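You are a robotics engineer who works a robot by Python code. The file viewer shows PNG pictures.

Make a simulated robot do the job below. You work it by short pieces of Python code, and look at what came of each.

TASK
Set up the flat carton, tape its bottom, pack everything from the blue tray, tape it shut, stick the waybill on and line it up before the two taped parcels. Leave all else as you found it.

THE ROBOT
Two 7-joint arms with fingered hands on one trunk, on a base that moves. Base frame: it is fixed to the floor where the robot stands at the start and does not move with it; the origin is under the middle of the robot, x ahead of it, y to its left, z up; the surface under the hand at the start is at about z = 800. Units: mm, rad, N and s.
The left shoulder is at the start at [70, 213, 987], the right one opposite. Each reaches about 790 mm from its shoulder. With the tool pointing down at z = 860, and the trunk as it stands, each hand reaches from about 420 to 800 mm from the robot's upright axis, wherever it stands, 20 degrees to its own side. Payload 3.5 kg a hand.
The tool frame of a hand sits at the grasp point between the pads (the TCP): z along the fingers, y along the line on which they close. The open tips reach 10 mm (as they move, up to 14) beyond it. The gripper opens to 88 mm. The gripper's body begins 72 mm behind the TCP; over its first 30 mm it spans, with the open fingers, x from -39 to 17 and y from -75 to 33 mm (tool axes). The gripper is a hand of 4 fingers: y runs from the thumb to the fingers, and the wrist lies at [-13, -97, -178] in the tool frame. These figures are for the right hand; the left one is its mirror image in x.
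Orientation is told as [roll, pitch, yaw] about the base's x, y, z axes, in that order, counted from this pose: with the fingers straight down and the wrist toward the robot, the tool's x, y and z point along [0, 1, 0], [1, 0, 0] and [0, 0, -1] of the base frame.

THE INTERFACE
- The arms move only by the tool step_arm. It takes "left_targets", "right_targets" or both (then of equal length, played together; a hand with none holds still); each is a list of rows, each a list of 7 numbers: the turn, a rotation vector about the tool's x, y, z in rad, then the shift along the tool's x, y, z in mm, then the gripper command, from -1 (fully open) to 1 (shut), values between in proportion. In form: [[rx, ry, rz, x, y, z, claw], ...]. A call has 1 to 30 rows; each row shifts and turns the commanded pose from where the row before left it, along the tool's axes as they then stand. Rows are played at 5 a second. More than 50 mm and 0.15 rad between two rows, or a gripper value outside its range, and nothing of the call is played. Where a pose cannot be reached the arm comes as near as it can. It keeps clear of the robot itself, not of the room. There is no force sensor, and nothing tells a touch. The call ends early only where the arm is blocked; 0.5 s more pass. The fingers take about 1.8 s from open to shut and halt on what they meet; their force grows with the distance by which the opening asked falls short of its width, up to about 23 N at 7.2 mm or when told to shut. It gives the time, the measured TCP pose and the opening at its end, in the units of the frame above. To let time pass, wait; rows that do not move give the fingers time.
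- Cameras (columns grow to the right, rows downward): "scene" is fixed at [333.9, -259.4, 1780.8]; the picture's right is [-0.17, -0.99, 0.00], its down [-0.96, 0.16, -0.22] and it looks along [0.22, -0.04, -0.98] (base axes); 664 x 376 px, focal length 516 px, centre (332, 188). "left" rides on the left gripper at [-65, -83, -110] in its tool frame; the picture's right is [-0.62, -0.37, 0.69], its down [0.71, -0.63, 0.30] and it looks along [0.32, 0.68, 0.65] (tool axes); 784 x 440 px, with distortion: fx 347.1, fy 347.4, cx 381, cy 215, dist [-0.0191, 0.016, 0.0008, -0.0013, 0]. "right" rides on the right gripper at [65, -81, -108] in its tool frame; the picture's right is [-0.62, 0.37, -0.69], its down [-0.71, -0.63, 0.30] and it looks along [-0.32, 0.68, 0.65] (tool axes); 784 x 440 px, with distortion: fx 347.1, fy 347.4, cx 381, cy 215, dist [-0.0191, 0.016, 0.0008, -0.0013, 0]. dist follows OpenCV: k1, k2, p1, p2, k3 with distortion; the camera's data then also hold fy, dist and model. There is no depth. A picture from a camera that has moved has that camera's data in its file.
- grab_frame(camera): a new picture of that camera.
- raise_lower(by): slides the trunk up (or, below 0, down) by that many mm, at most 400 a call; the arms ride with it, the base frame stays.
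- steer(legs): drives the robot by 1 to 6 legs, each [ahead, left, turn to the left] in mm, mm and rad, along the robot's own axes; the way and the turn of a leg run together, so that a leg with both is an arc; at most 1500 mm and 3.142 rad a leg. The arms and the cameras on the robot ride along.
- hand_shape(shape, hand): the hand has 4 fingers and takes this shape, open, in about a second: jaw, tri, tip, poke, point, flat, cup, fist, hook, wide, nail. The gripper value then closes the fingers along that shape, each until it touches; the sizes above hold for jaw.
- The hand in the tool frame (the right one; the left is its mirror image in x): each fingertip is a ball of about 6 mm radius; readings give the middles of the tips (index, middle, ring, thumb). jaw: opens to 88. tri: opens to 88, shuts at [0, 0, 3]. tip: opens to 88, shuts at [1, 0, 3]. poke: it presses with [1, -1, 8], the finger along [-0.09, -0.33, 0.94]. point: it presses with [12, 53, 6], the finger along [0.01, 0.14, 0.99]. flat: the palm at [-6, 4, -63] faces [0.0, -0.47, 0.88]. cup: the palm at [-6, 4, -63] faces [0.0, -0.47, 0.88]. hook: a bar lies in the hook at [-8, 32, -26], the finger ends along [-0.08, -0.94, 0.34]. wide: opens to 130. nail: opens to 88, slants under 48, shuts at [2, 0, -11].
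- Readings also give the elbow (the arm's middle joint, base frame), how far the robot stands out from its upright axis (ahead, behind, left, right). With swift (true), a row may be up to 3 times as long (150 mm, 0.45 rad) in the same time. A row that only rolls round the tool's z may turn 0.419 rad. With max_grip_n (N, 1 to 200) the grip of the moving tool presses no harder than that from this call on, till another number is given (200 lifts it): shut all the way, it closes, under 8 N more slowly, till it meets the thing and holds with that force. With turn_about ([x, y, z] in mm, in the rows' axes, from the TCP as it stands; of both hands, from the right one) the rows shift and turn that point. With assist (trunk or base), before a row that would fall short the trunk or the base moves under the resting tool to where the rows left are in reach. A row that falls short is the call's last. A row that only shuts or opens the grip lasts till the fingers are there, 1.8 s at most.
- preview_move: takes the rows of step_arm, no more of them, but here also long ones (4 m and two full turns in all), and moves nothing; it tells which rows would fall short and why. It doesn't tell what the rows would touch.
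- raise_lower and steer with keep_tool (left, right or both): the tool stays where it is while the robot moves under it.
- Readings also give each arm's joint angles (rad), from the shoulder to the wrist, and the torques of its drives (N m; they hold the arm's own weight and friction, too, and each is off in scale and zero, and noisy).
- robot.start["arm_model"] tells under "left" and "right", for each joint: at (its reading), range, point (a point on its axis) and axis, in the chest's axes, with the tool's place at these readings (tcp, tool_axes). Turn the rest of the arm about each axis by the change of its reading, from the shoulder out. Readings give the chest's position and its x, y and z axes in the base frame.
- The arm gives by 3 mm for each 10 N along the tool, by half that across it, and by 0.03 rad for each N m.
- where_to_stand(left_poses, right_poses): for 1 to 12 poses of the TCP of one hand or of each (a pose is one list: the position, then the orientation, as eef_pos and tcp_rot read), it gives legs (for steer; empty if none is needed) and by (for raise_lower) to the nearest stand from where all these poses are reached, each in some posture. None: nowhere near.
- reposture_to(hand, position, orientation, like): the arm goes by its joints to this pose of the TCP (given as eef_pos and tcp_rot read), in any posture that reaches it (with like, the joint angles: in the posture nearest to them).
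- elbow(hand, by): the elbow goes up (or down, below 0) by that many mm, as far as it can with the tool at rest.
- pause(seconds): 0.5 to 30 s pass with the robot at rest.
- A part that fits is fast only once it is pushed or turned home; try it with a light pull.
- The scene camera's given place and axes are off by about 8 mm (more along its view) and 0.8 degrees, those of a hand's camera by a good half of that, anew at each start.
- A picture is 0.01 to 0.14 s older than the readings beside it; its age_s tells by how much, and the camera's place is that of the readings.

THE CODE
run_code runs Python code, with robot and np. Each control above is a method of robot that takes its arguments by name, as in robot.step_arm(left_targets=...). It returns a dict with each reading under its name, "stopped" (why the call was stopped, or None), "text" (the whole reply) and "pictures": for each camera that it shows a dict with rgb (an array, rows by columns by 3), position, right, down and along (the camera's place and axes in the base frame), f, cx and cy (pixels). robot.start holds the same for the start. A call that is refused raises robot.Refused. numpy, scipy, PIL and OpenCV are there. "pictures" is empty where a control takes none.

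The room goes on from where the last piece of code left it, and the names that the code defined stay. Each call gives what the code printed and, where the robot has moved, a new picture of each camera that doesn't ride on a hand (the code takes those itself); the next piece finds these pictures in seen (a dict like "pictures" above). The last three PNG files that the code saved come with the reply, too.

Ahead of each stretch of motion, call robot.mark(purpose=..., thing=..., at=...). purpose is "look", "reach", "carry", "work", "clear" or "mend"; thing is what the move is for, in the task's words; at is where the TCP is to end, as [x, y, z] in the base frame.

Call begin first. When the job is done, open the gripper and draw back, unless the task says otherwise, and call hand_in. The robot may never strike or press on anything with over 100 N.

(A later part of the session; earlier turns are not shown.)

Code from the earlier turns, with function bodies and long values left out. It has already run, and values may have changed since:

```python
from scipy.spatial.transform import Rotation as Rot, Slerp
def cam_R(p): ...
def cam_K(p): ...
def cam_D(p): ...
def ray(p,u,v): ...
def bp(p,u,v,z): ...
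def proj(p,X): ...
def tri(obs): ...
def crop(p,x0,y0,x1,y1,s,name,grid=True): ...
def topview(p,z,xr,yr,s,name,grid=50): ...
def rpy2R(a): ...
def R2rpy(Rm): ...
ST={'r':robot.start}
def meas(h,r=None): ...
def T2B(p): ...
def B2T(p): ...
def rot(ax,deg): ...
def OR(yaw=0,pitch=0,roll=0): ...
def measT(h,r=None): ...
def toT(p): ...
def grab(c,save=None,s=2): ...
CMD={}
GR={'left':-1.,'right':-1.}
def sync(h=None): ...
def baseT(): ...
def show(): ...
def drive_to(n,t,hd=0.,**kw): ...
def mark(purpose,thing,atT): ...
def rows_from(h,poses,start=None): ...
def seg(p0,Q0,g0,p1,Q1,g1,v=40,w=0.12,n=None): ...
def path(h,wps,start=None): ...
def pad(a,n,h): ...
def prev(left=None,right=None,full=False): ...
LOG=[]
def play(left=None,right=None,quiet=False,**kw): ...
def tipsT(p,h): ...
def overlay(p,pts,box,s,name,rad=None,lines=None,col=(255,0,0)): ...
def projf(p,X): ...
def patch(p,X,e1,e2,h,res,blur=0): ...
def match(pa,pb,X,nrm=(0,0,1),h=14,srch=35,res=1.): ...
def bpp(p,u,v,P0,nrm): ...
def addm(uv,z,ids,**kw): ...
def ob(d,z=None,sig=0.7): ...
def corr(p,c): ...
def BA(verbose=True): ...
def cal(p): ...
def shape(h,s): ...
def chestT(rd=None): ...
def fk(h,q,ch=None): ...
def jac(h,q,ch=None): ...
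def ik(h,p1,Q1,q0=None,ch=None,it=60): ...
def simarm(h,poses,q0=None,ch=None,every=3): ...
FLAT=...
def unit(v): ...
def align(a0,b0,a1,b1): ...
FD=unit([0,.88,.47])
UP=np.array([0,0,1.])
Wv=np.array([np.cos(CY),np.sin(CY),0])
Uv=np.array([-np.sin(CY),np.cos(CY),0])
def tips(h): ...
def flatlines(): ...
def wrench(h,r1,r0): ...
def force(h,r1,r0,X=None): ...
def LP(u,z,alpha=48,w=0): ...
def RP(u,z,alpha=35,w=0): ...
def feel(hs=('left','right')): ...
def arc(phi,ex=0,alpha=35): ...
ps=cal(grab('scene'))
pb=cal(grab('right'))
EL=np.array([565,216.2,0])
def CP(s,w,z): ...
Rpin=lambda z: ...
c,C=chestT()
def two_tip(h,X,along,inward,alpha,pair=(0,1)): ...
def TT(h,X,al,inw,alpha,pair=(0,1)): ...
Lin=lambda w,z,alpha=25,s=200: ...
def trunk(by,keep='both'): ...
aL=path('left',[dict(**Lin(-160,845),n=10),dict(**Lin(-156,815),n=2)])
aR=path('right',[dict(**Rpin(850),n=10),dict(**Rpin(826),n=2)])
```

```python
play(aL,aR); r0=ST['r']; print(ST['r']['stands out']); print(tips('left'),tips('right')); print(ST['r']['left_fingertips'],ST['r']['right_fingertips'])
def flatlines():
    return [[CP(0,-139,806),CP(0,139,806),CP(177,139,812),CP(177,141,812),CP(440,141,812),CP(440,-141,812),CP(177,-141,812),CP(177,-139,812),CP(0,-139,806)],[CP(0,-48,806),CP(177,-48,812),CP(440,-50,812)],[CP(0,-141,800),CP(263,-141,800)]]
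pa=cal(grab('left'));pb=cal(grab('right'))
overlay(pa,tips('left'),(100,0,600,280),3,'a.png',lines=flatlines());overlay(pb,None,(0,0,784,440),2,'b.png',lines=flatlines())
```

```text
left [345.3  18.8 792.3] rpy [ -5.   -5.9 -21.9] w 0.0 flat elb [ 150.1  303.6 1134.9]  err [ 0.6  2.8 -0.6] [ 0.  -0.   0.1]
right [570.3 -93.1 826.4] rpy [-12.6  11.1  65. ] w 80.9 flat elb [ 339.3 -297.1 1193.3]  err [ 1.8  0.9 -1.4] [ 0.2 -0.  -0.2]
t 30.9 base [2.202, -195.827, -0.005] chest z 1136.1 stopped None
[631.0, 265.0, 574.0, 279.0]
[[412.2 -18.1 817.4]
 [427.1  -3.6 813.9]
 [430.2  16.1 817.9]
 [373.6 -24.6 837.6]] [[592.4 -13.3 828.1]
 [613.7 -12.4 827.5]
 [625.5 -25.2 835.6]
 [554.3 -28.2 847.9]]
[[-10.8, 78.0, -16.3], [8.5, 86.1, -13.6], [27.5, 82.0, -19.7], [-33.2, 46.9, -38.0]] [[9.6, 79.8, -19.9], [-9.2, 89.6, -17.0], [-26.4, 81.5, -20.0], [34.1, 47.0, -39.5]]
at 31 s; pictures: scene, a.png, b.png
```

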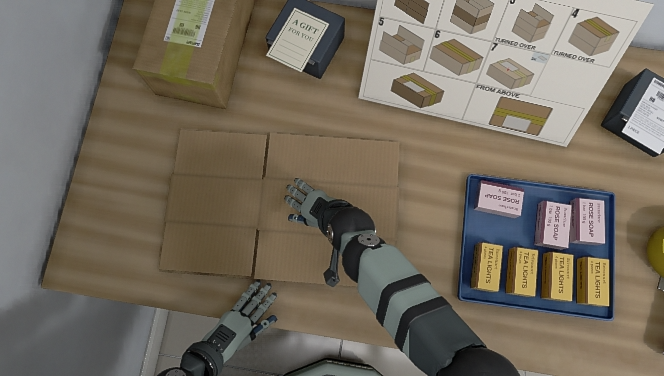

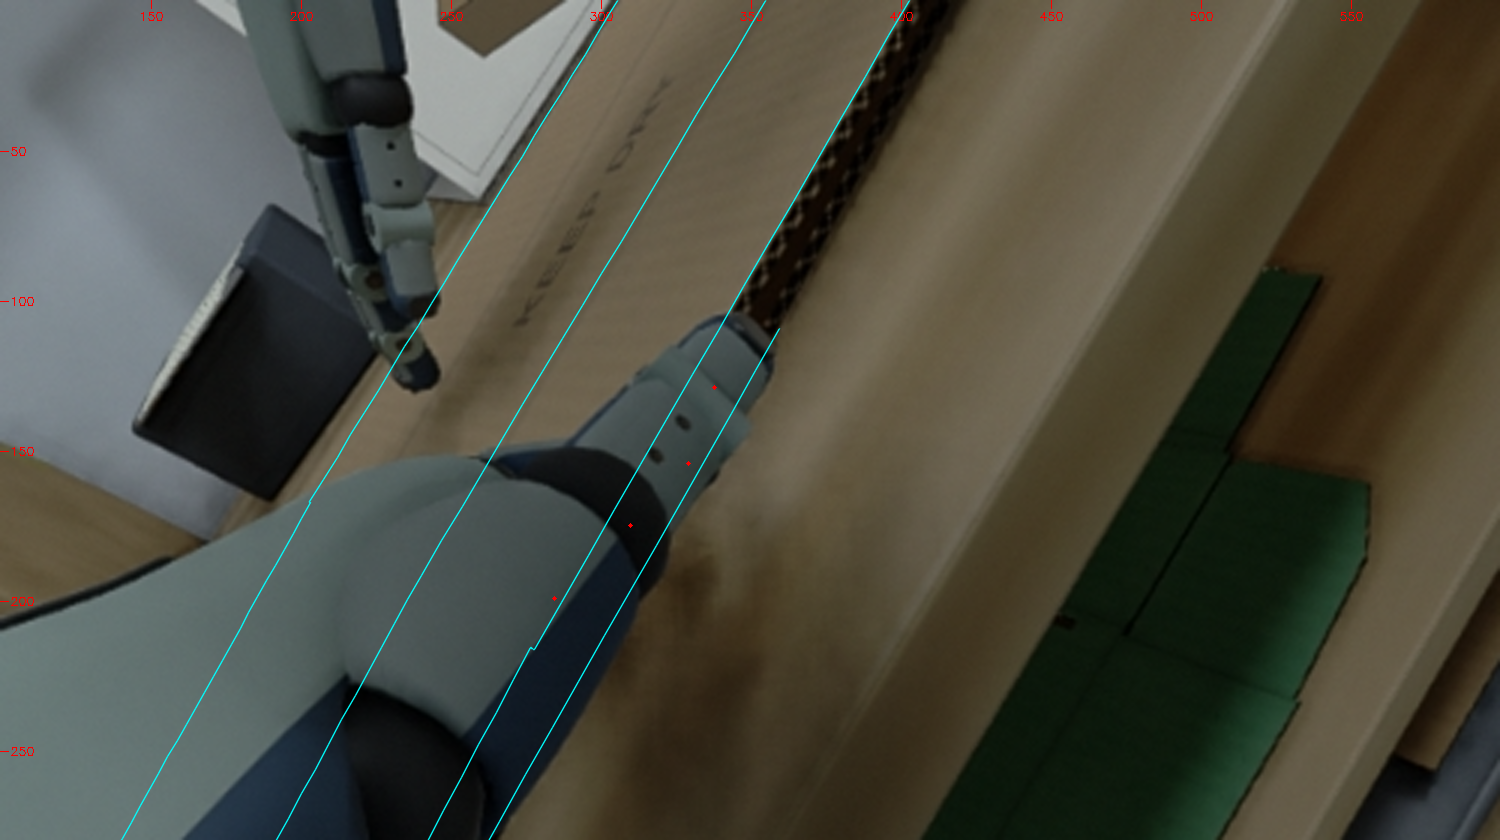

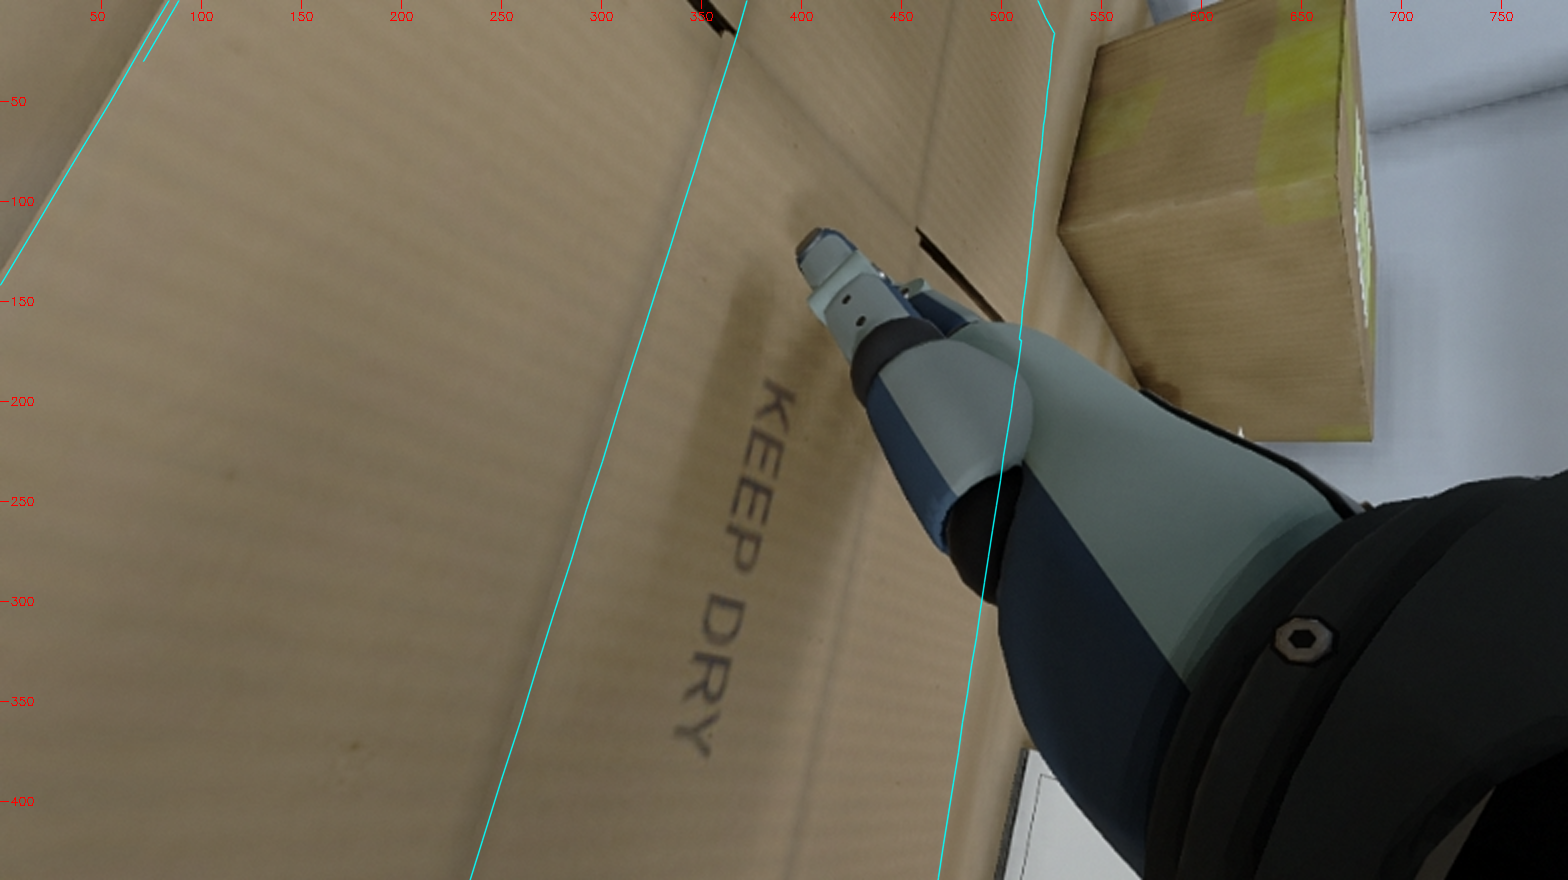

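```python
def feel(hs=('left','right')):
    for h in hs: 
        T=tips(h); print(h,'F',force(h,ST['r'],r0,T[:3].mean(0)),'tips',T[0],T[1],T[2],T[3])
mark('work','flat carton',Lin(-70,812)['p'])
play(path('left',[dict(n=2),dict(**Lin(-152,808),n=2),dict(**Lin(-143,808),n=3)]),path('right',[dict(**Rpin(804),n=4)])); feel()
pa=cal(grab('left'));overlay(pa,tips('left'),(100,0,600,280),3,'a.png',lines=flatlines())
```

```text
left [356.5  18.2 787.4] rpy [ -4.8  -6.6 -21.9] w 0.0 flat elb [ 165.2  300.7 1136.2]  err [-1.1  1.   1.5] [-0.  -0.8  0.1]
right [573.6 -90.9 811.2] rpy [-12.9   9.5  64.3] w 0.2 flat elb [ 344.6 -301.5 1175.6]  err [5.1 3.1 5.4] [ 1.5 -1.  -0.9]
t 32.8 base [2.202, -195.827, -0.005] chest z 1136.0 stopped None
left F [ 5.3  0.9 -1.9] tips [423.1 -18.7 813.5] [438.1  -4.3 810.1] [439.   13.3 813.6] [384.2 -25.2 833.2]
right F [-5.9 -2.2 -7.6] tips [598.7  -9.2 817.3] [619.5  -9.1 818. ] [629.4 -23.9 822.9] [557.9 -26.3 834. ]
at 33 s; pictures: scene, a.png
```

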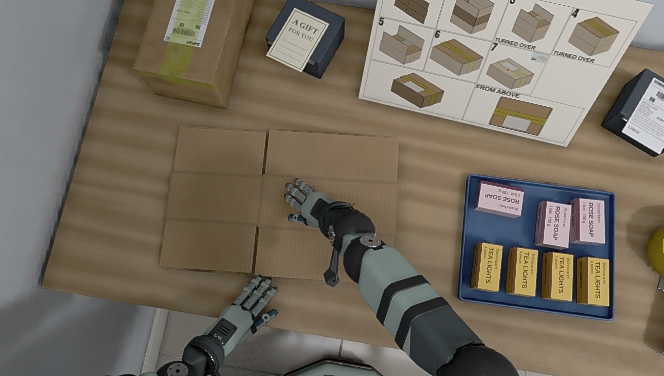

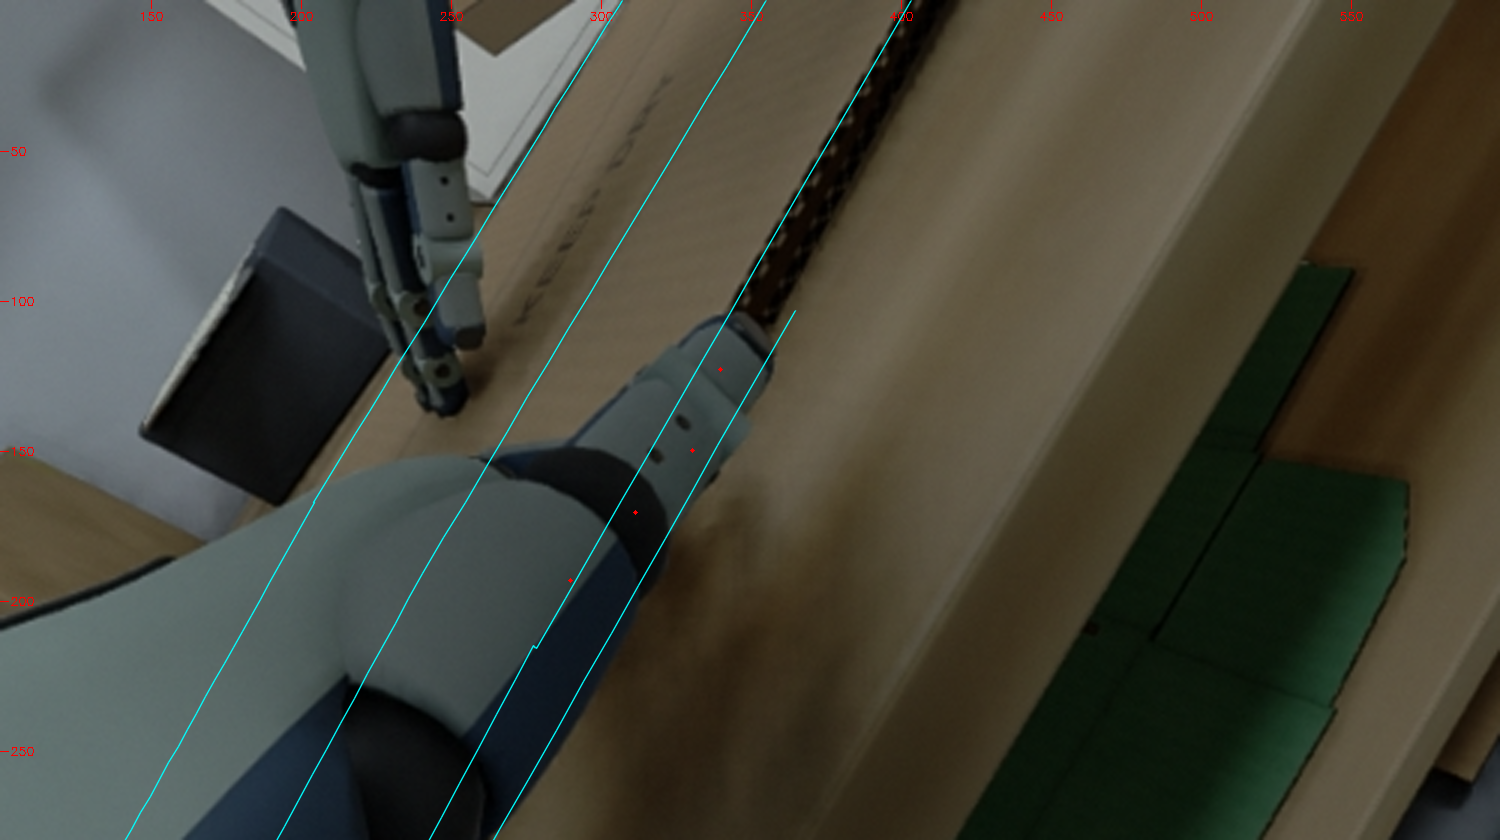

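```python
play(path('left',[dict(**Lin(-142,812),n=2),dict(**Lin(-139,826),n=4)])); feel()
pa=cal(grab('left'));overlay(pa,tips('left'),(100,0,600,280),3,'a.png',lines=flatlines())
```

```text
left [362.2  19.7 802.7] rpy [ -5.1  -5.8 -21.8] w 0.0 flat elb [ 157.7  300.8 1145.9]  err [ 0.6  2.2 -1.2] [-0.1  0.1  0.2]
right [574.5 -90.3 811.1] rpy [-12.9   9.   64.3] w 80.5 flat elb [ 346.8 -300.9 1175.9]  err [6.1 3.6 5.3] [ 1.9 -1.2 -0.9]
t 34.5 base [2.329, -195.889, -0.005] chest z 1135.4 stopped None
left F [ 1.9 -1.  -1.1] tips [429.2 -17.1 827.7] [445.6  -2.7 823.6] [447.3  18.1 828.2] [390.7 -23.6 848.1]
right F [-7.2 -4.2 -9.6] tips [596.8  -8.7 816.6] [618.9  -9.1 816.8] [630.3 -23.4 823.5] [558.8 -25.9 834.2]
at 34 s; pictures: scene, a.png
```

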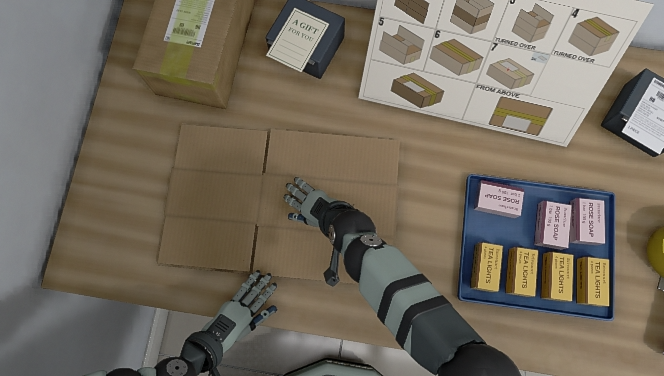

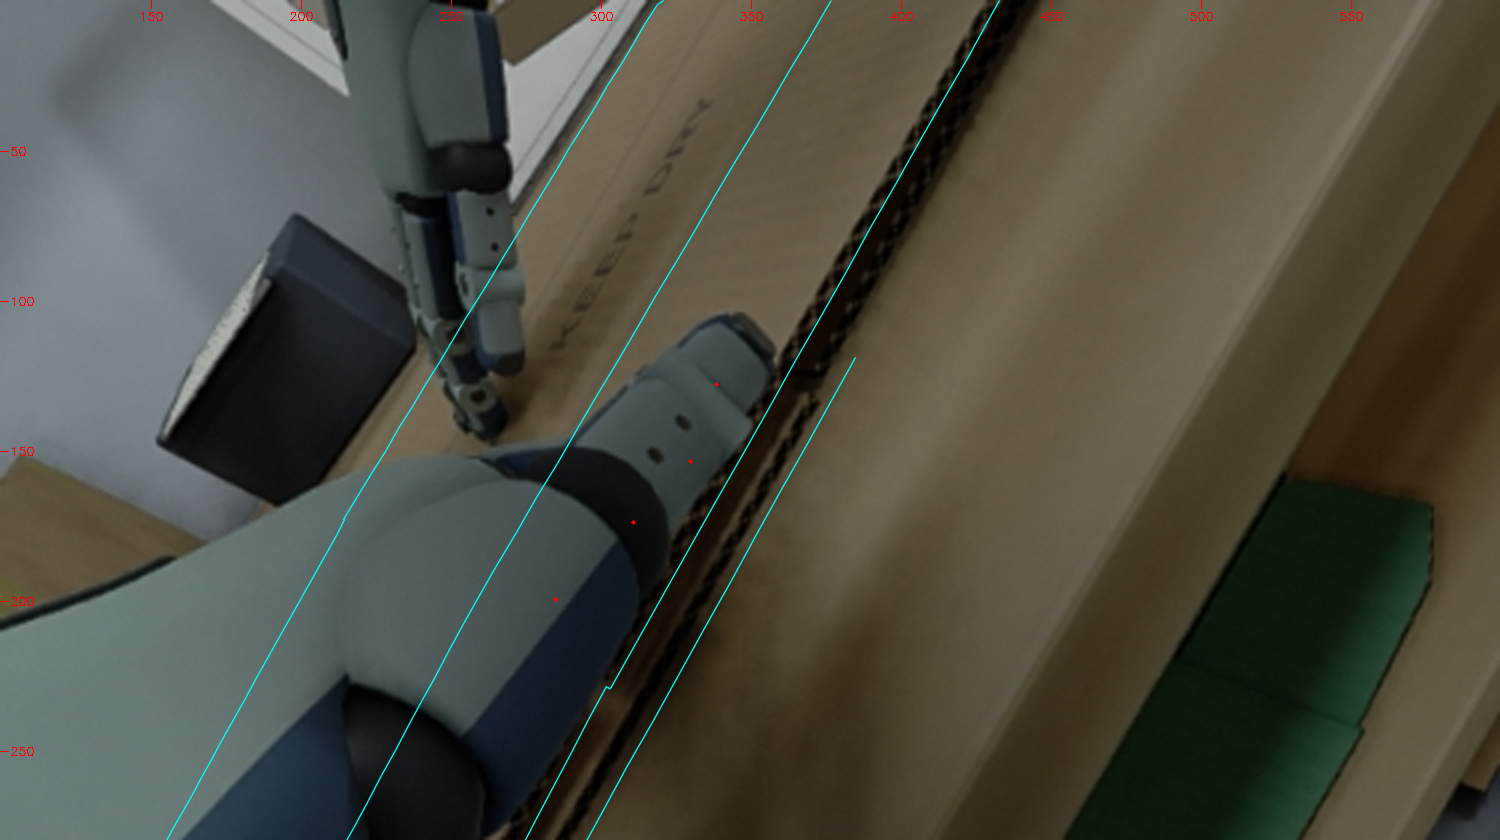

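```python
print(ST['r']['left_fingertips'])
FLAT['left']=np.array(ST['r']['left_fingertips'])
mark('mend','flat carton',Lin(-70,812)['p'])
play(path('left',[dict(**Lin(-150,822),n=1),dict(**Lin(-150,803.5),n=3)]),path('right',[dict(**Rpin(798),n=3)])); feel(); r1=ST['r']
play(path('left',[dict(**Lin(-134,804),n=5)])); feel()
pa=cal(grab('left'));overlay(pa,tips('left'),(100,0,600,280),3,'a.png',lines=flatlines())
```

```text
[[-10.8, 78.0, -16.3], [9.0, 87.4, -12.9], [28.4, 81.8, -19.9], [-33.2, 46.9, -38.0]]
Traceback (most recent call last):
  File "code33", line 5, in <module>
    play(path('left',[dict(**Lin(-150,822),n=1),dict(**Lin(-150,803.5),n=3)]),path('right',[dict(**Rpin(798),n=3)])); feel(); r1=ST['r']
    ~~~~^^^^^^^^^^^^^^^^^^^^^^^^^^^^^^^^^^^^^^^^^^^^^^^^^^^^^^^^^^^^^^^^^^^^^^^^^^^^^^^^^^^^^^^^^^^^^^^^^^^^^^^^^^^^
  File "code7", line 37, in play
    r=robot.step_arm(**k,**kw); ST['r']=r; LOG.append(r)
Refused: row 1 steps farther than a row can; nothing moved
at 34 s; pictures: scene
```

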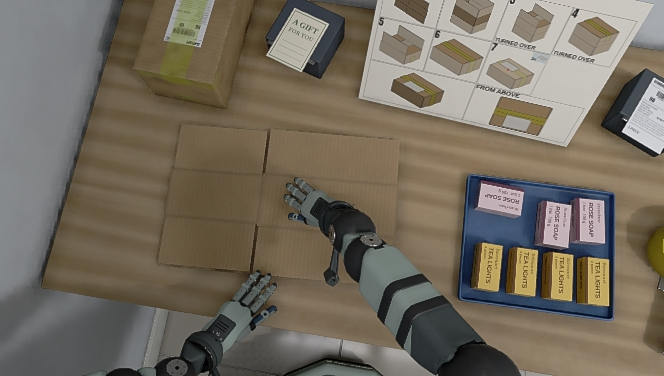

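```python
print(np.degrees(Rot.from_matrix(Lin(-150,822)['R']@CMD['left'][1].T).as_rotvec()))
play(path('left',[dict(**Lin(-150,822),n=2),dict(**Lin(-150,803.5),n=3)]),path('right',[dict(**Rpin(798),n=3)])); feel(); r1=ST['r']
play(path('left',[dict(**Lin(-134,804),n=5)])); feel()
pa=cal(grab('left'));overlay(pa,tips('left'),(100,0,600,280),3,'a.png',lines=flatlines())
```

```text
[-12.6   6.1  10.4]
Traceback (most recent call last):
  File "code34", line 3, in <module>
    play(path('left',[dict(**Lin(-150,822),n=2),dict(**Lin(-150,803.5),n=3)]),path('right',[dict(**Rpin(798),n=3)])); feel(); r1=ST['r']
    ~~~~^^^^^^^^^^^^^^^^^^^^^^^^^^^^^^^^^^^^^^^^^^^^^^^^^^^^^^^^^^^^^^^^^^^^^^^^^^^^^^^^^^^^^^^^^^^^^^^^^^^^^^^^^^^^
  File "code7", line 37, in play
    r=robot.step_arm(**k,**kw); ST['r']=r; LOG.append(r)
Refused: row 1 steps farther than a row can; nothing moved
at 34 s; pictures: scene
```

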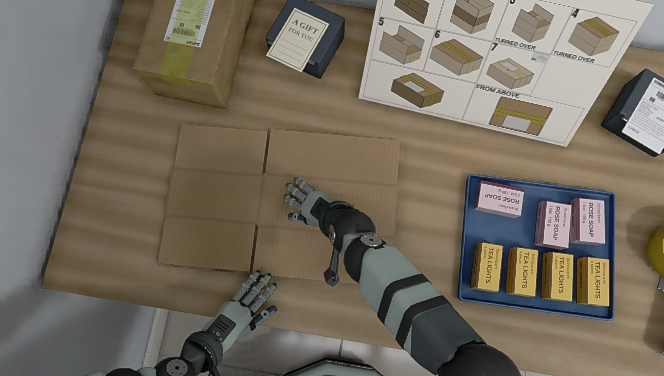

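```python
def seg(p0,Q0,g0,p1,Q1,g1,v=40,w=0.12,n=None):
    p0=np.array(p0,float);p1=np.array(p1,float)
    rv=Rot.from_matrix(Q0.T@Q1).as_rotvec(); d=np.linalg.norm(p1-p0); a=np.linalg.norm(rv)
    n=n or max(1,int(np.ceil(max(d/v,a/w)-1e-9)))
    n=max(n,int(np.ceil(max(d/49,a/0.147))))
    return [(p0+(p1-p0)*i/n,Q0@Rot.from_rotvec(rv*i/n).as_matrix(),g0+(g1-g0)*i/n) for i in range(1,n+1)]
play(path('left',[dict(**Lin(-150,822),n=2),dict(**Lin(-150,803.5),n=3)]),path('right',[dict(**Rpin(798),n=3)])); feel(); r1=ST['r']
play(path('left',[dict(**Lin(-134,804),n=5)])); feel()
pa=cal(grab('left'));overlay(pa,tips('left'),(100,0,600,280),3,'a.png',lines=flatlines())
```

```text
left [344.5  -1.4 789.2] rpy [-18.8  -3.7 -10.4] w 0.0 flat elb [ 164.6  298.9 1133.4]  err [-1.5  2.1  0.4] [ 0.  -0.2 -0.1]
right [574.6 -89.6 810.6] rpy [-13.1   8.1  64.4] w 80.5 flat elb [ 346.5 -303.2 1175.5]  err [ 6.1  4.4 10.8] [ 2.7 -1.8 -0.7]
t 36.9 base [2.202, -195.827, -0.005] chest z 1135.8 stopped None
left F [-0.8  1.2  0.1] tips [419.9 -18.3 813.5] [432.8  -4.  806. ] [430.7  16.1 806.3] [384.  -28.2 838.8]
right F [ -5.7  -2.1 -15.9] tips [596.9  -8.2 817.7] [618.   -9.5 816.3] [630.1 -22.7 824.4] [558.5 -25.5 834.4]
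left [359.3   0.2 789.3] rpy [-18.6  -4.5 -10.2] w 0.0 flat elb [ 178.1  294.6 1134.8]  err [-2.6  2.3  0. ] [ 0.1 -1.   0.2]
right [574.7 -89.2 811.1] rpy [-13.3   8.2  64.2] w 80.5 flat elb [ 345.2 -300.2 1174.9]  err [ 6.2  4.7 11.3] [ 2.5 -1.9 -0.9]
t 38.4 base [2.075, -195.766, -0.005] chest z 1135.2 stopped None
left F [ 7.7  1.3 -2. ] tips [433.5 -17.  815.1] [444.3  -3.3 805.5] [441.6  16.1 803.6] [398.3 -26.4 839.5]
right F [ -6.5  -2.1 -17.3] tips [596.8  -8.8 817.3] [618.4  -9.9 815.5] [630.3 -22.5 824.8] [558.7 -25.  834.6]
at 38 s; pictures: scene, a.png
```

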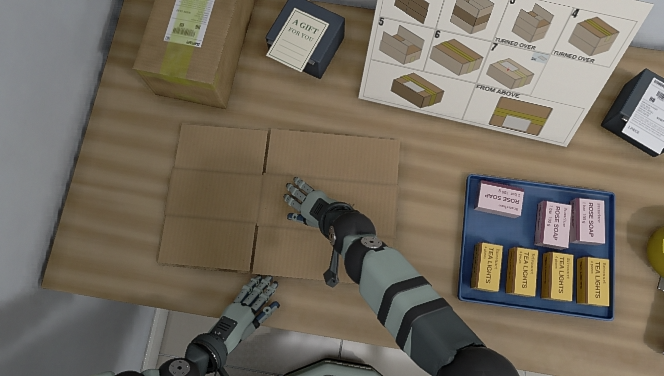

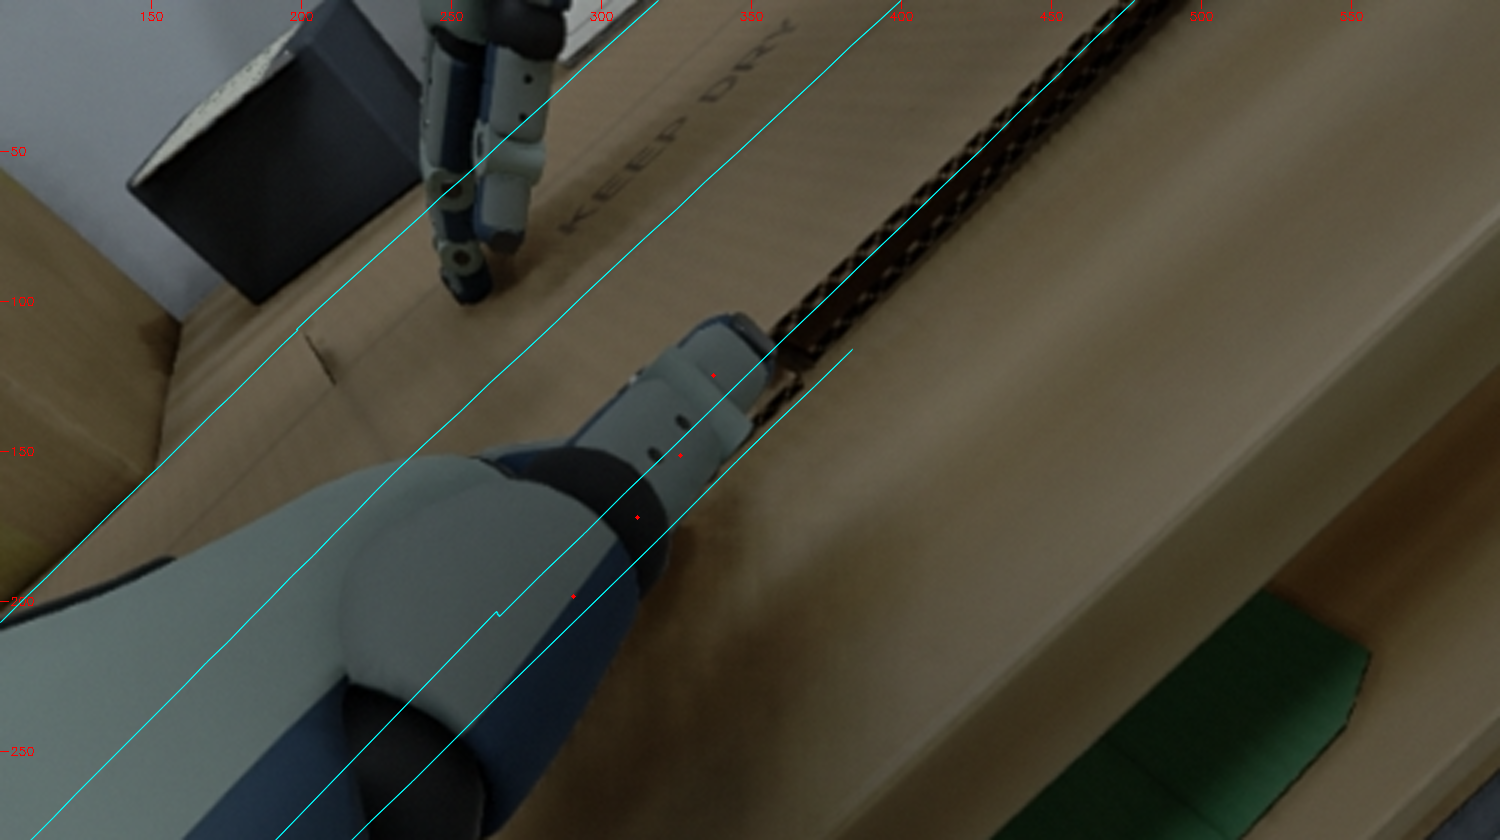

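```python
play(path('left',[dict(**Lin(-132,810),n=3),dict(**Lin(-129,820),n=4)])); feel()
pa=cal(grab('left'));overlay(pa,tips('left'),(100,0,600,280),3,'a.png',lines=flatlines())
```

```text
left [361.6   2.2 800.7] rpy [-19.   -2.9  -9.7] w 0.0 flat elb [ 175.7  296.9 1145.6]  err [-5.3  3.9 -4.6] [0.  0.7 0.6]
right [577.2 -89.7 812.4] rpy [-13.3   8.1  63.7] w 80.5 flat elb [ 347.4 -298.6 1176.6]  err [ 8.7  4.2 12.6] [ 2.5 -1.9 -1.4]
t 40.3 base [2.202, -195.827, -0.005] chest z 1136.0 stopped None
left F [11.4 -3.1  3.3] tips [437.3 -14.1 822.8] [450.    2.2 817.3] [446.3  21.1 811.4] [402.3 -24.1 849.7]
right F [-12.4  -4.4 -13.9] tips [601.8  -8.3 820.6] [623.4 -10.6 818.3] [633.5 -23.5 826.1] [561.8 -25.4 836. ]
at 40 s; pictures: scene, a.png
```

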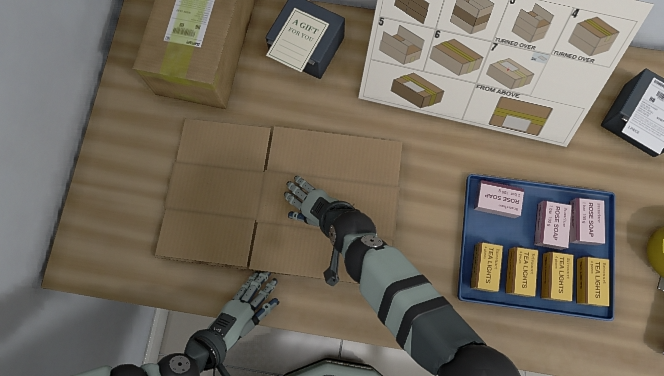

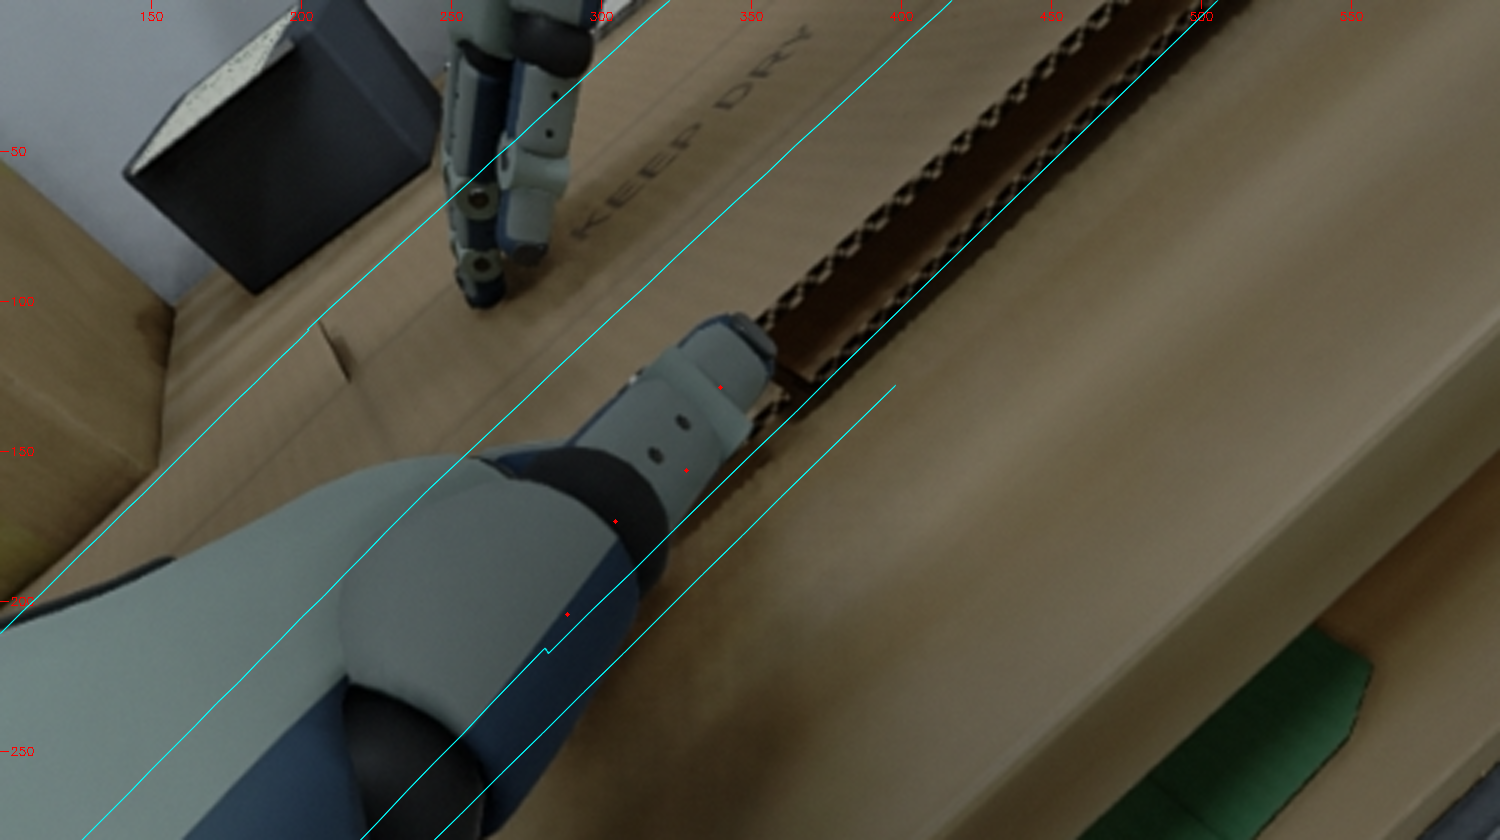

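```python
def about(h,X,Rw,d=(0,0,0),base=None):
    p,Q=base or CMD[h]; X=np.array(X,float); return dict(p=X+Rw@(p-X)+np.array(d,float),R=Rw@Q)
X=CMD['left'][0]+CMD['left'][1]@FLAT['left'][1]
play(path('left',[dict(**about('left',X,rot('z',12)@rot('x',10),[1,0,9]),n=5)]),path('right',[dict(**Rpin(793),n=3)])); feel()
pa=cal(grab('left'));overlay(pa,tips('left'),(100,0,600,280),3,'a.png')
```

```text
left [367.9 -17.4 810.9] rpy [-9.2 -1.4  1.3] w 0.0 flat elb [ 275.4  229.3 1189.4]  err [-0.8  0.1 -4.1] [-0.2  0.4  0. ]
right [577.6 -90.4 808.7] rpy [-13.4   7.2  63.8] w 80.5 flat elb [ 346.4 -303.9 1175. ]  err [ 9.2  3.5 13.9] [ 3.4 -2.4 -1.3]
t 41.8 base [2.235, -195.922, -0.005] chest z 1136.1 stopped None
left F [3.  3.9 8.6] tips [445.6 -22.  830.8] [455.4  -5.5 825.6] [449.3  13.9 828.9] [414.3 -43.  854.8]
right F [ -8.6  -0.1 -21.7] tips [600.5 -10.8 817.7] [622.7 -10.2 816.3] [633.6 -24.3 823.9] [561.9 -26.5 833.1]
at 42 s; pictures: scene, a.png
```

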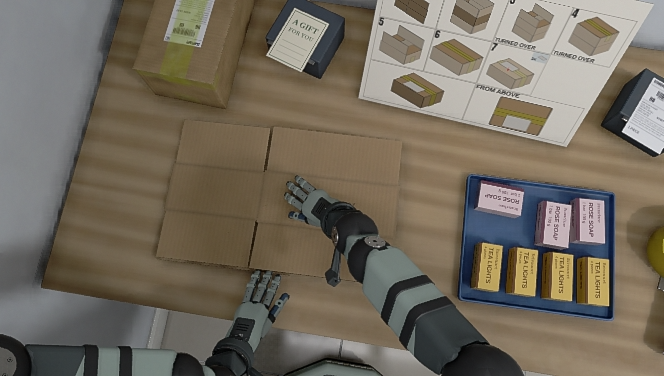

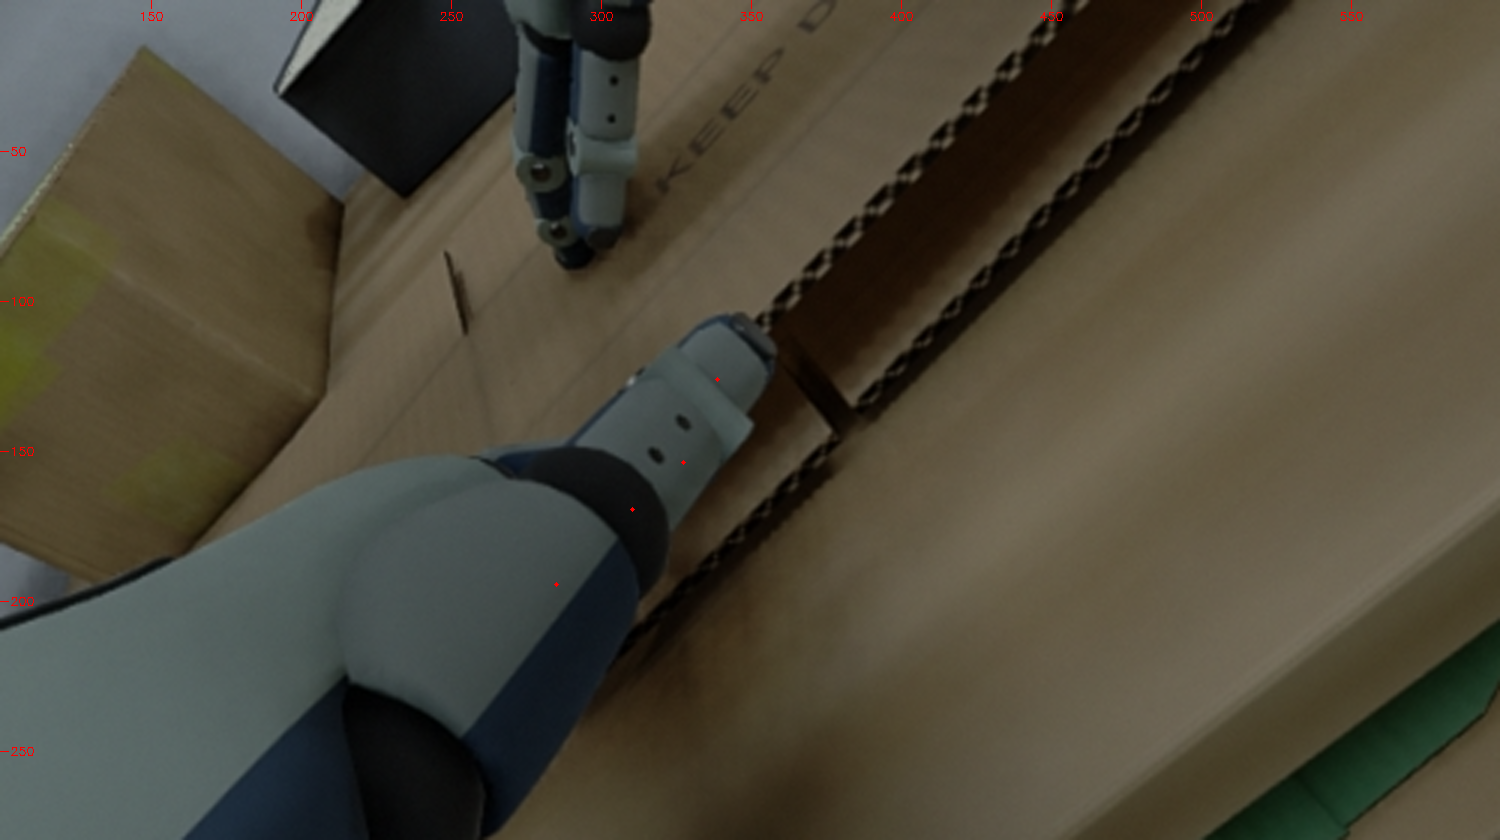

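```python
r0=dict(r0); r0['left_joint torques']=ST['r']['left_joint torques']
X=tips('left')[1]
w1=about('left',X,rot('y',-11),[3,0,0]); w2=about('left',X,rot('y',-11),[25,0,-5])
play(path('left',[dict(**w1,n=3),dict(**w2,n=5)])); feel()
pa=cal(grab('left'));overlay(pa,tips('left'),(100,0,600,280),3,'a.png')
```

```text
left [369.  -16.7 804.7] rpy [-9.1 -6.4  1.4] w 0.0 flat elb [ 240.7  261.1 1133.1]  err [-28.3   0.8  11. ] [0.  6.3 0.2]
right [577.3 -90.4 809.2] rpy [-13.4   7.2  63.8] w 0.0 flat elb [ 346.4 -303.9 1175. ]  err [ 8.8  3.5 14.4] [ 3.4 -2.4 -1.4]
t 42.7 base [2.202, -195.827, -0.005] chest z 1136.9 stopped None
left F [-2.3 -0.6  3.1] tips [444.6 -20.6 831.3] [453.1  -3.8 830.6] [448.8  14.7 829.4] [411.5 -42.4 852.5]
right F [ -7.7   0.  -22.9] tips [600.4 -10.4 817.2] [622.5 -10.3 816.8] [633.4 -24.3 824.4] [561.7 -26.5 833.6]
at 43 s; pictures: scene, a.png
```

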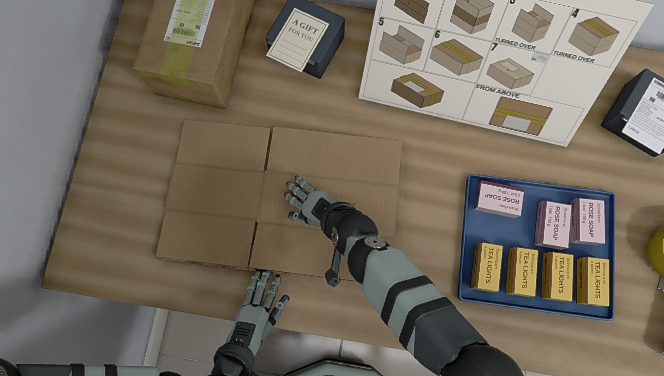

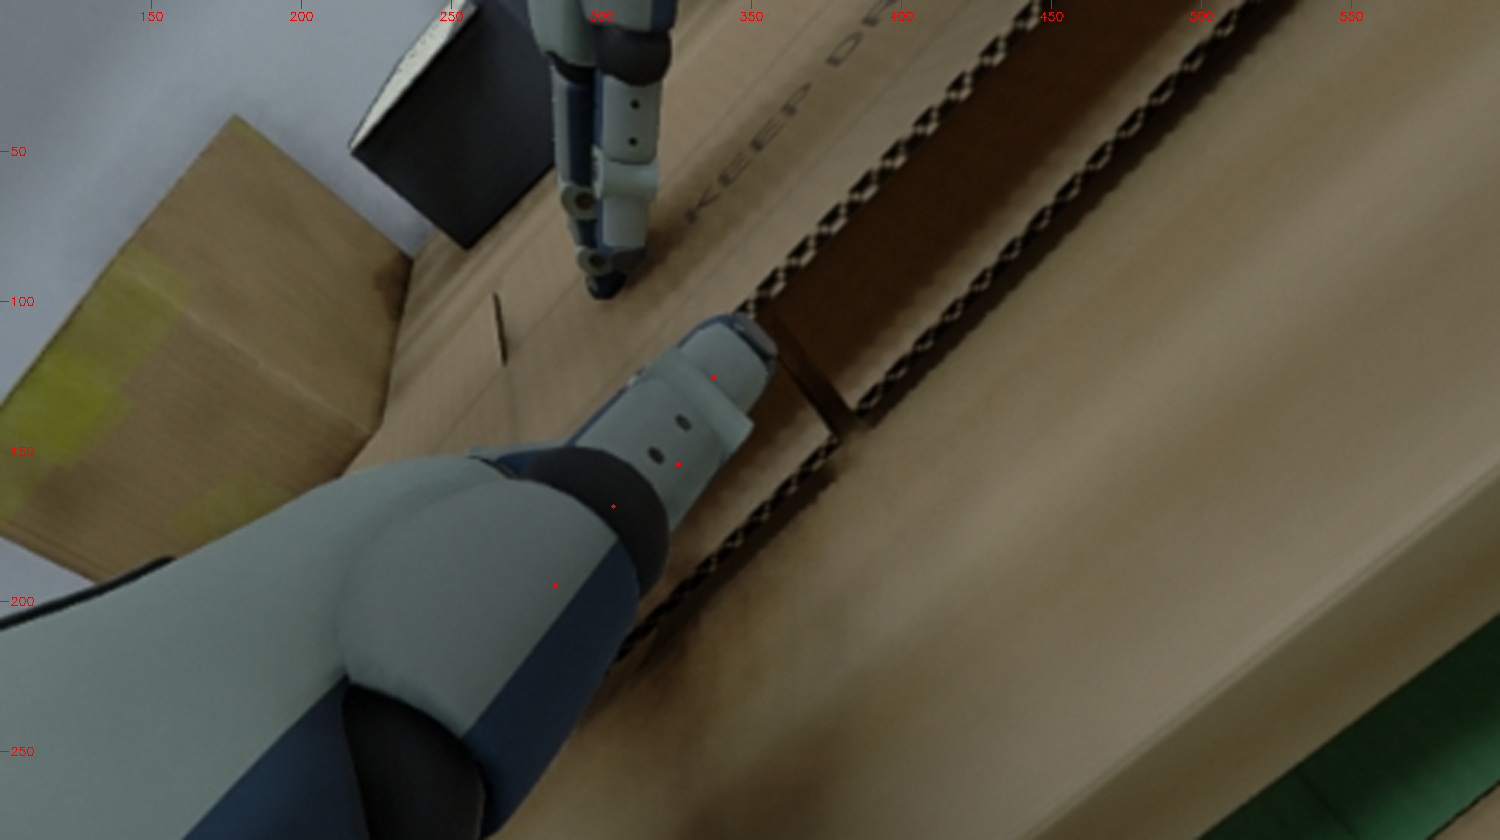

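```python
print(LOG[-1]['text']); print(LOG[-2]['text'][-600:])
```

```text
time: 42.7
left_eef_pos: [343.3, -136.3, 804.7]
left_tcp_rot: [-0.159, -0.112, -0.308]
left_grip_width: 0.0
left_shape: flat
left_fingertips: [[-8.6, 78.0, -16.8], [8.0, 86.8, -17.8], [26.5, 82.8, -20.0], [-33.2, 46.9, -38.0]]
left_joint angles: [1.717, 1.033, 0.525, 2.48, -0.161, 1.108, -1.145]
left_joint torques: [10.85, -0.38, 6.93, 1.13, -1.97, 0.54, 0.03]
left_elbow: [312.8, 168.1, 1133.1]
left hand out of reach, approached as far as the arm can: row 2 (row 2: joint 4 at its end (1 is at the shoulder); short by 4.0 mm and 0.035 rad)
right_eef_pos: [516.1, -274.1, 809.2]
right_tcp_rot: [-0.234, 0.125, 0.78]
right_grip_width: 0.0
right_shape: flat
right_fingertips: [[10.1, 80.3, -21.1], [-9.3, 90.2, -17.3], [-26.4, 81.5, -20.0], [34.1, 47.0, -39.5]]
right_joint angles: [1.796, -0.316, 0.565, 1.052, 0.248, -0.206, -1.023]
right_joint torques: [2.98, -1.57, 0.83, 5.97, 1.02, -3.79, -0.53]
right_elbow: [228.1, -400.4, 1175.0]
left joints allow a turn about the tool's z of: [3.316, 0.0]
trunk travel left (down, up): [-700.0, 140.0]
robot x, y, heading: [-61.9, -185.8, -0.338]
stands out: [639.0, 265.0, 532.0, 279.0]
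chest position: [-59.6, -187.2, 1136.9]
chest axes: [[0.9439, -0.3303, -0.0002], [0.3303, 0.9439, -0.0004], [0.0003, 0.0004, 1.0]]
4, 81.5, -20.0], [34.1, 47.0, -39.5]]
right_joint angles: [1.798, -0.316, 0.565, 1.052, 0.248, -0.206, -1.023]
right_joint torques: [3.62, -2.09, 0.94, 6.31, 0.91, -3.67, -0.49]
right_elbow: [228.1, -400.4, 1175.0]
left joints allow a turn about the tool's z of: [0.0, 0.0]
right joints allow a turn about the tool's z of: [1.047, -0.524]
trunk travel left (down, up): [-700.0, 140.0]
robot x, y, heading: [-61.9, -185.9, -0.338]
stands out: [639.0, 265.0, 500.0, 280.0]
chest position: [-59.5, -187.5, 1136.1]
chest axes: [[0.9439, -0.3302, -0.001], [0.3302, 0.9439, -0.0002], [0.001, -0.0001, 1.0]]
at 43 s; pictures: none, as the robot has not moved
```

```python
def play(left=None,right=None,quiet=False,**kw):
    n=max(len(left or []),len(right or []))
    A={h:pad(a,n,h) for h,a in (('left',left),('right',right)) if a}
    for i in range(0,n,30):
        k={h+'_targets':rows_from(h,a[i:i+30]) for h,a in A.items()}
        r=robot.step_arm(**k,**kw); ST['r']=r; LOG.append(r)
        extra=[l for l in r['text'].split('\n') if l.split(':')[0] not in robot.start and 'joints allow' not in l]
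        short=[l for l in extra if 'out of reach' in l or 'short' in l]
        if extra: print('!!',extra)
        for h,a in A.items():
            q=a[i:i+30][-1]; CMD[h]=(q[0],q[1]); GR[h]=q[2]
        if r['stopped'] or short:
            print('STOPPED',r['stopped']); show()
            for h in A: sync(h)
            return False
    if not quiet: show()
    return True
sync('left'); r0['left_joint torques']=ST['r']['left_joint torques']
play(path('left',[dict(d=[22,2,-7],n=6)])); feel()
pa=cal(grab('left'));overlay(pa,tips('left'),(100,0,600,280),3,'a.png')
```

```text
left [393.  -13.4 797.7] rpy [-9.2 -6.9  1.5] w 0.0 flat elb [ 253.4  252.  1148.6]  err [2.  1.2 0. ] [-0.1 -0.5  0.1]
right [580.1 -89.6 810.5] rpy [-13.5   7.2  63.2] w 80.4 flat elb [ 348.7 -300.7 1174.4]  err [11.6  4.4 15.7] [ 3.3 -2.5 -1.9]
t 44.4 base [2.424, -195.857, -0.005] chest z 1136.6 stopped None
left F [ 0.6  1.  -1.5] tips [468.3 -17.2 824.9] [483.1  -0.1 828.1] [472.5  18.1 823.1] [435.  -39.  845.9]
right F [-16.9  -5.8 -18.5] tips [604.9  -9.4 818.8] [625.8 -10.9 817.7] [636.8 -24.  825.7] [565.1 -25.4 834.8]
at 44 s; pictures: scene, a.png
```

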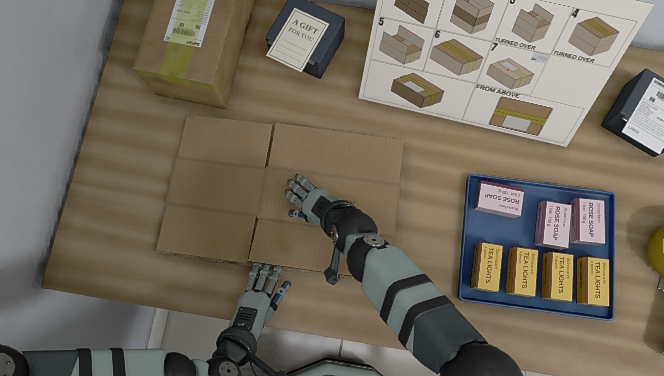

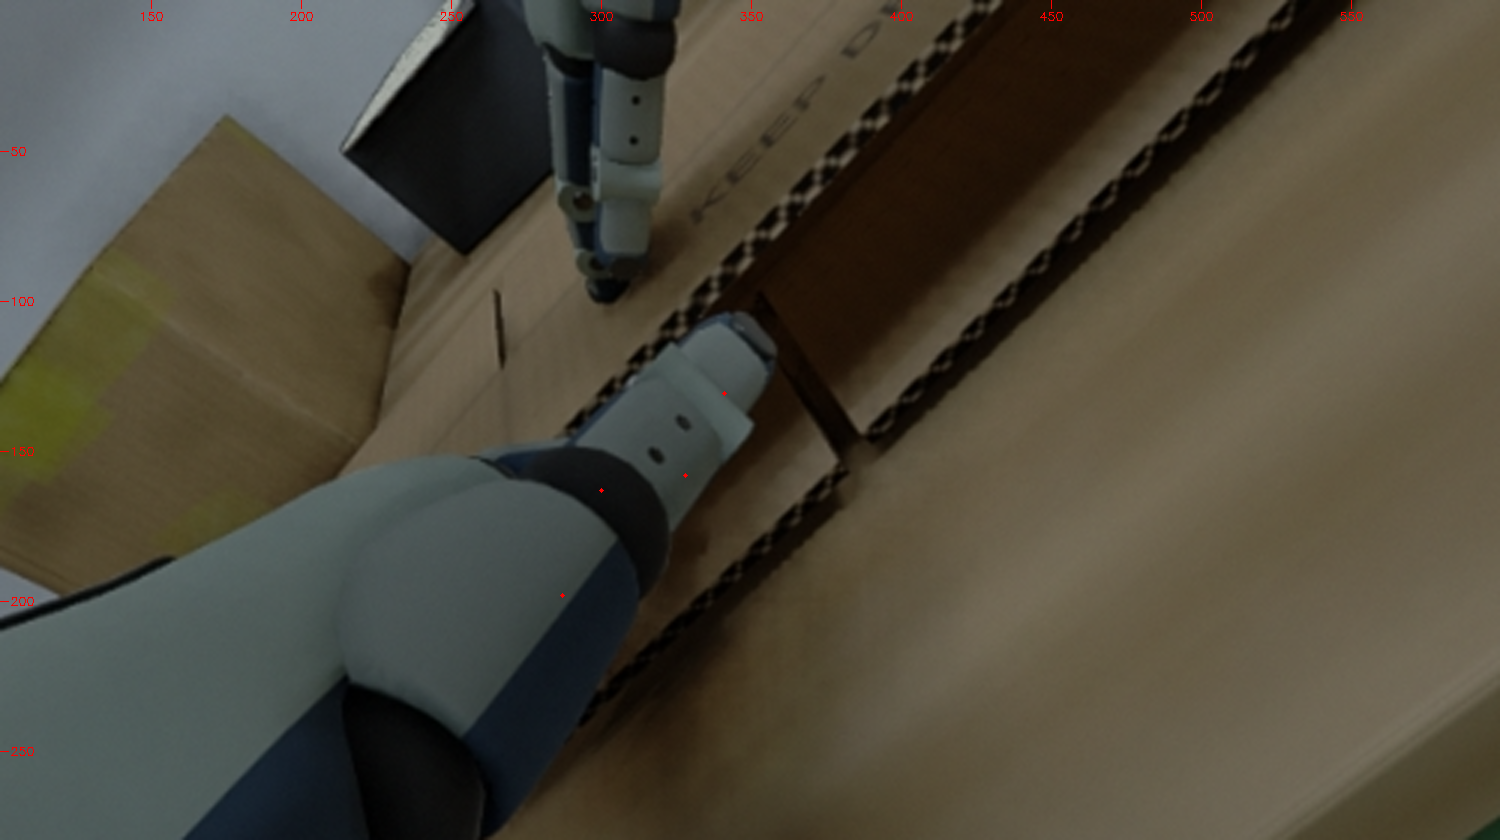

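```python
play(path('left',[dict(d=[4,0,-9],n=2),dict(d=[30,1,-6],n=6)])); feel()
pa=cal(grab('left'));overlay(pa,tips('left'),(0,0,784,440),2,'a.png')
ps=cal(grab('scene')); overlay(ps,tips('left'),(120,100,440,340),4,'c.png',lines=flatlines())
```

```text
left [426.9 -12.7 785. ] rpy [-9.2 -6.9  1.4] w 0.0 flat elb [ 273.   238.3 1149.7]  err [1.9 0.9 2.3] [-0.  -0.5 -0. ]
right [580.  -89.7 810.8] rpy [-13.6   7.   63.4] w 80.4 flat elb [ 348.7 -300.7 1174.4]  err [11.5  4.3 16. ] [ 3.4 -2.7 -1.7]
t 46.5 base [2.202, -195.827, -0.005] chest z 1136.6 stopped None
left F [ 3.3  0.2 -1.8] tips [502.2 -17.3 812.8] [513.2   1.6 811.5] [506.5  18.6 810.4] [468.9 -38.4 833.2]
right F [-17.9  -5.5 -18.5] tips [602.6  -8.7 819. ] [625.2 -11.3 818.7] [636.4 -24.  826.3] [564.7 -25.7 835.2]
at 47 s; pictures: scene, a.png, c.png
```

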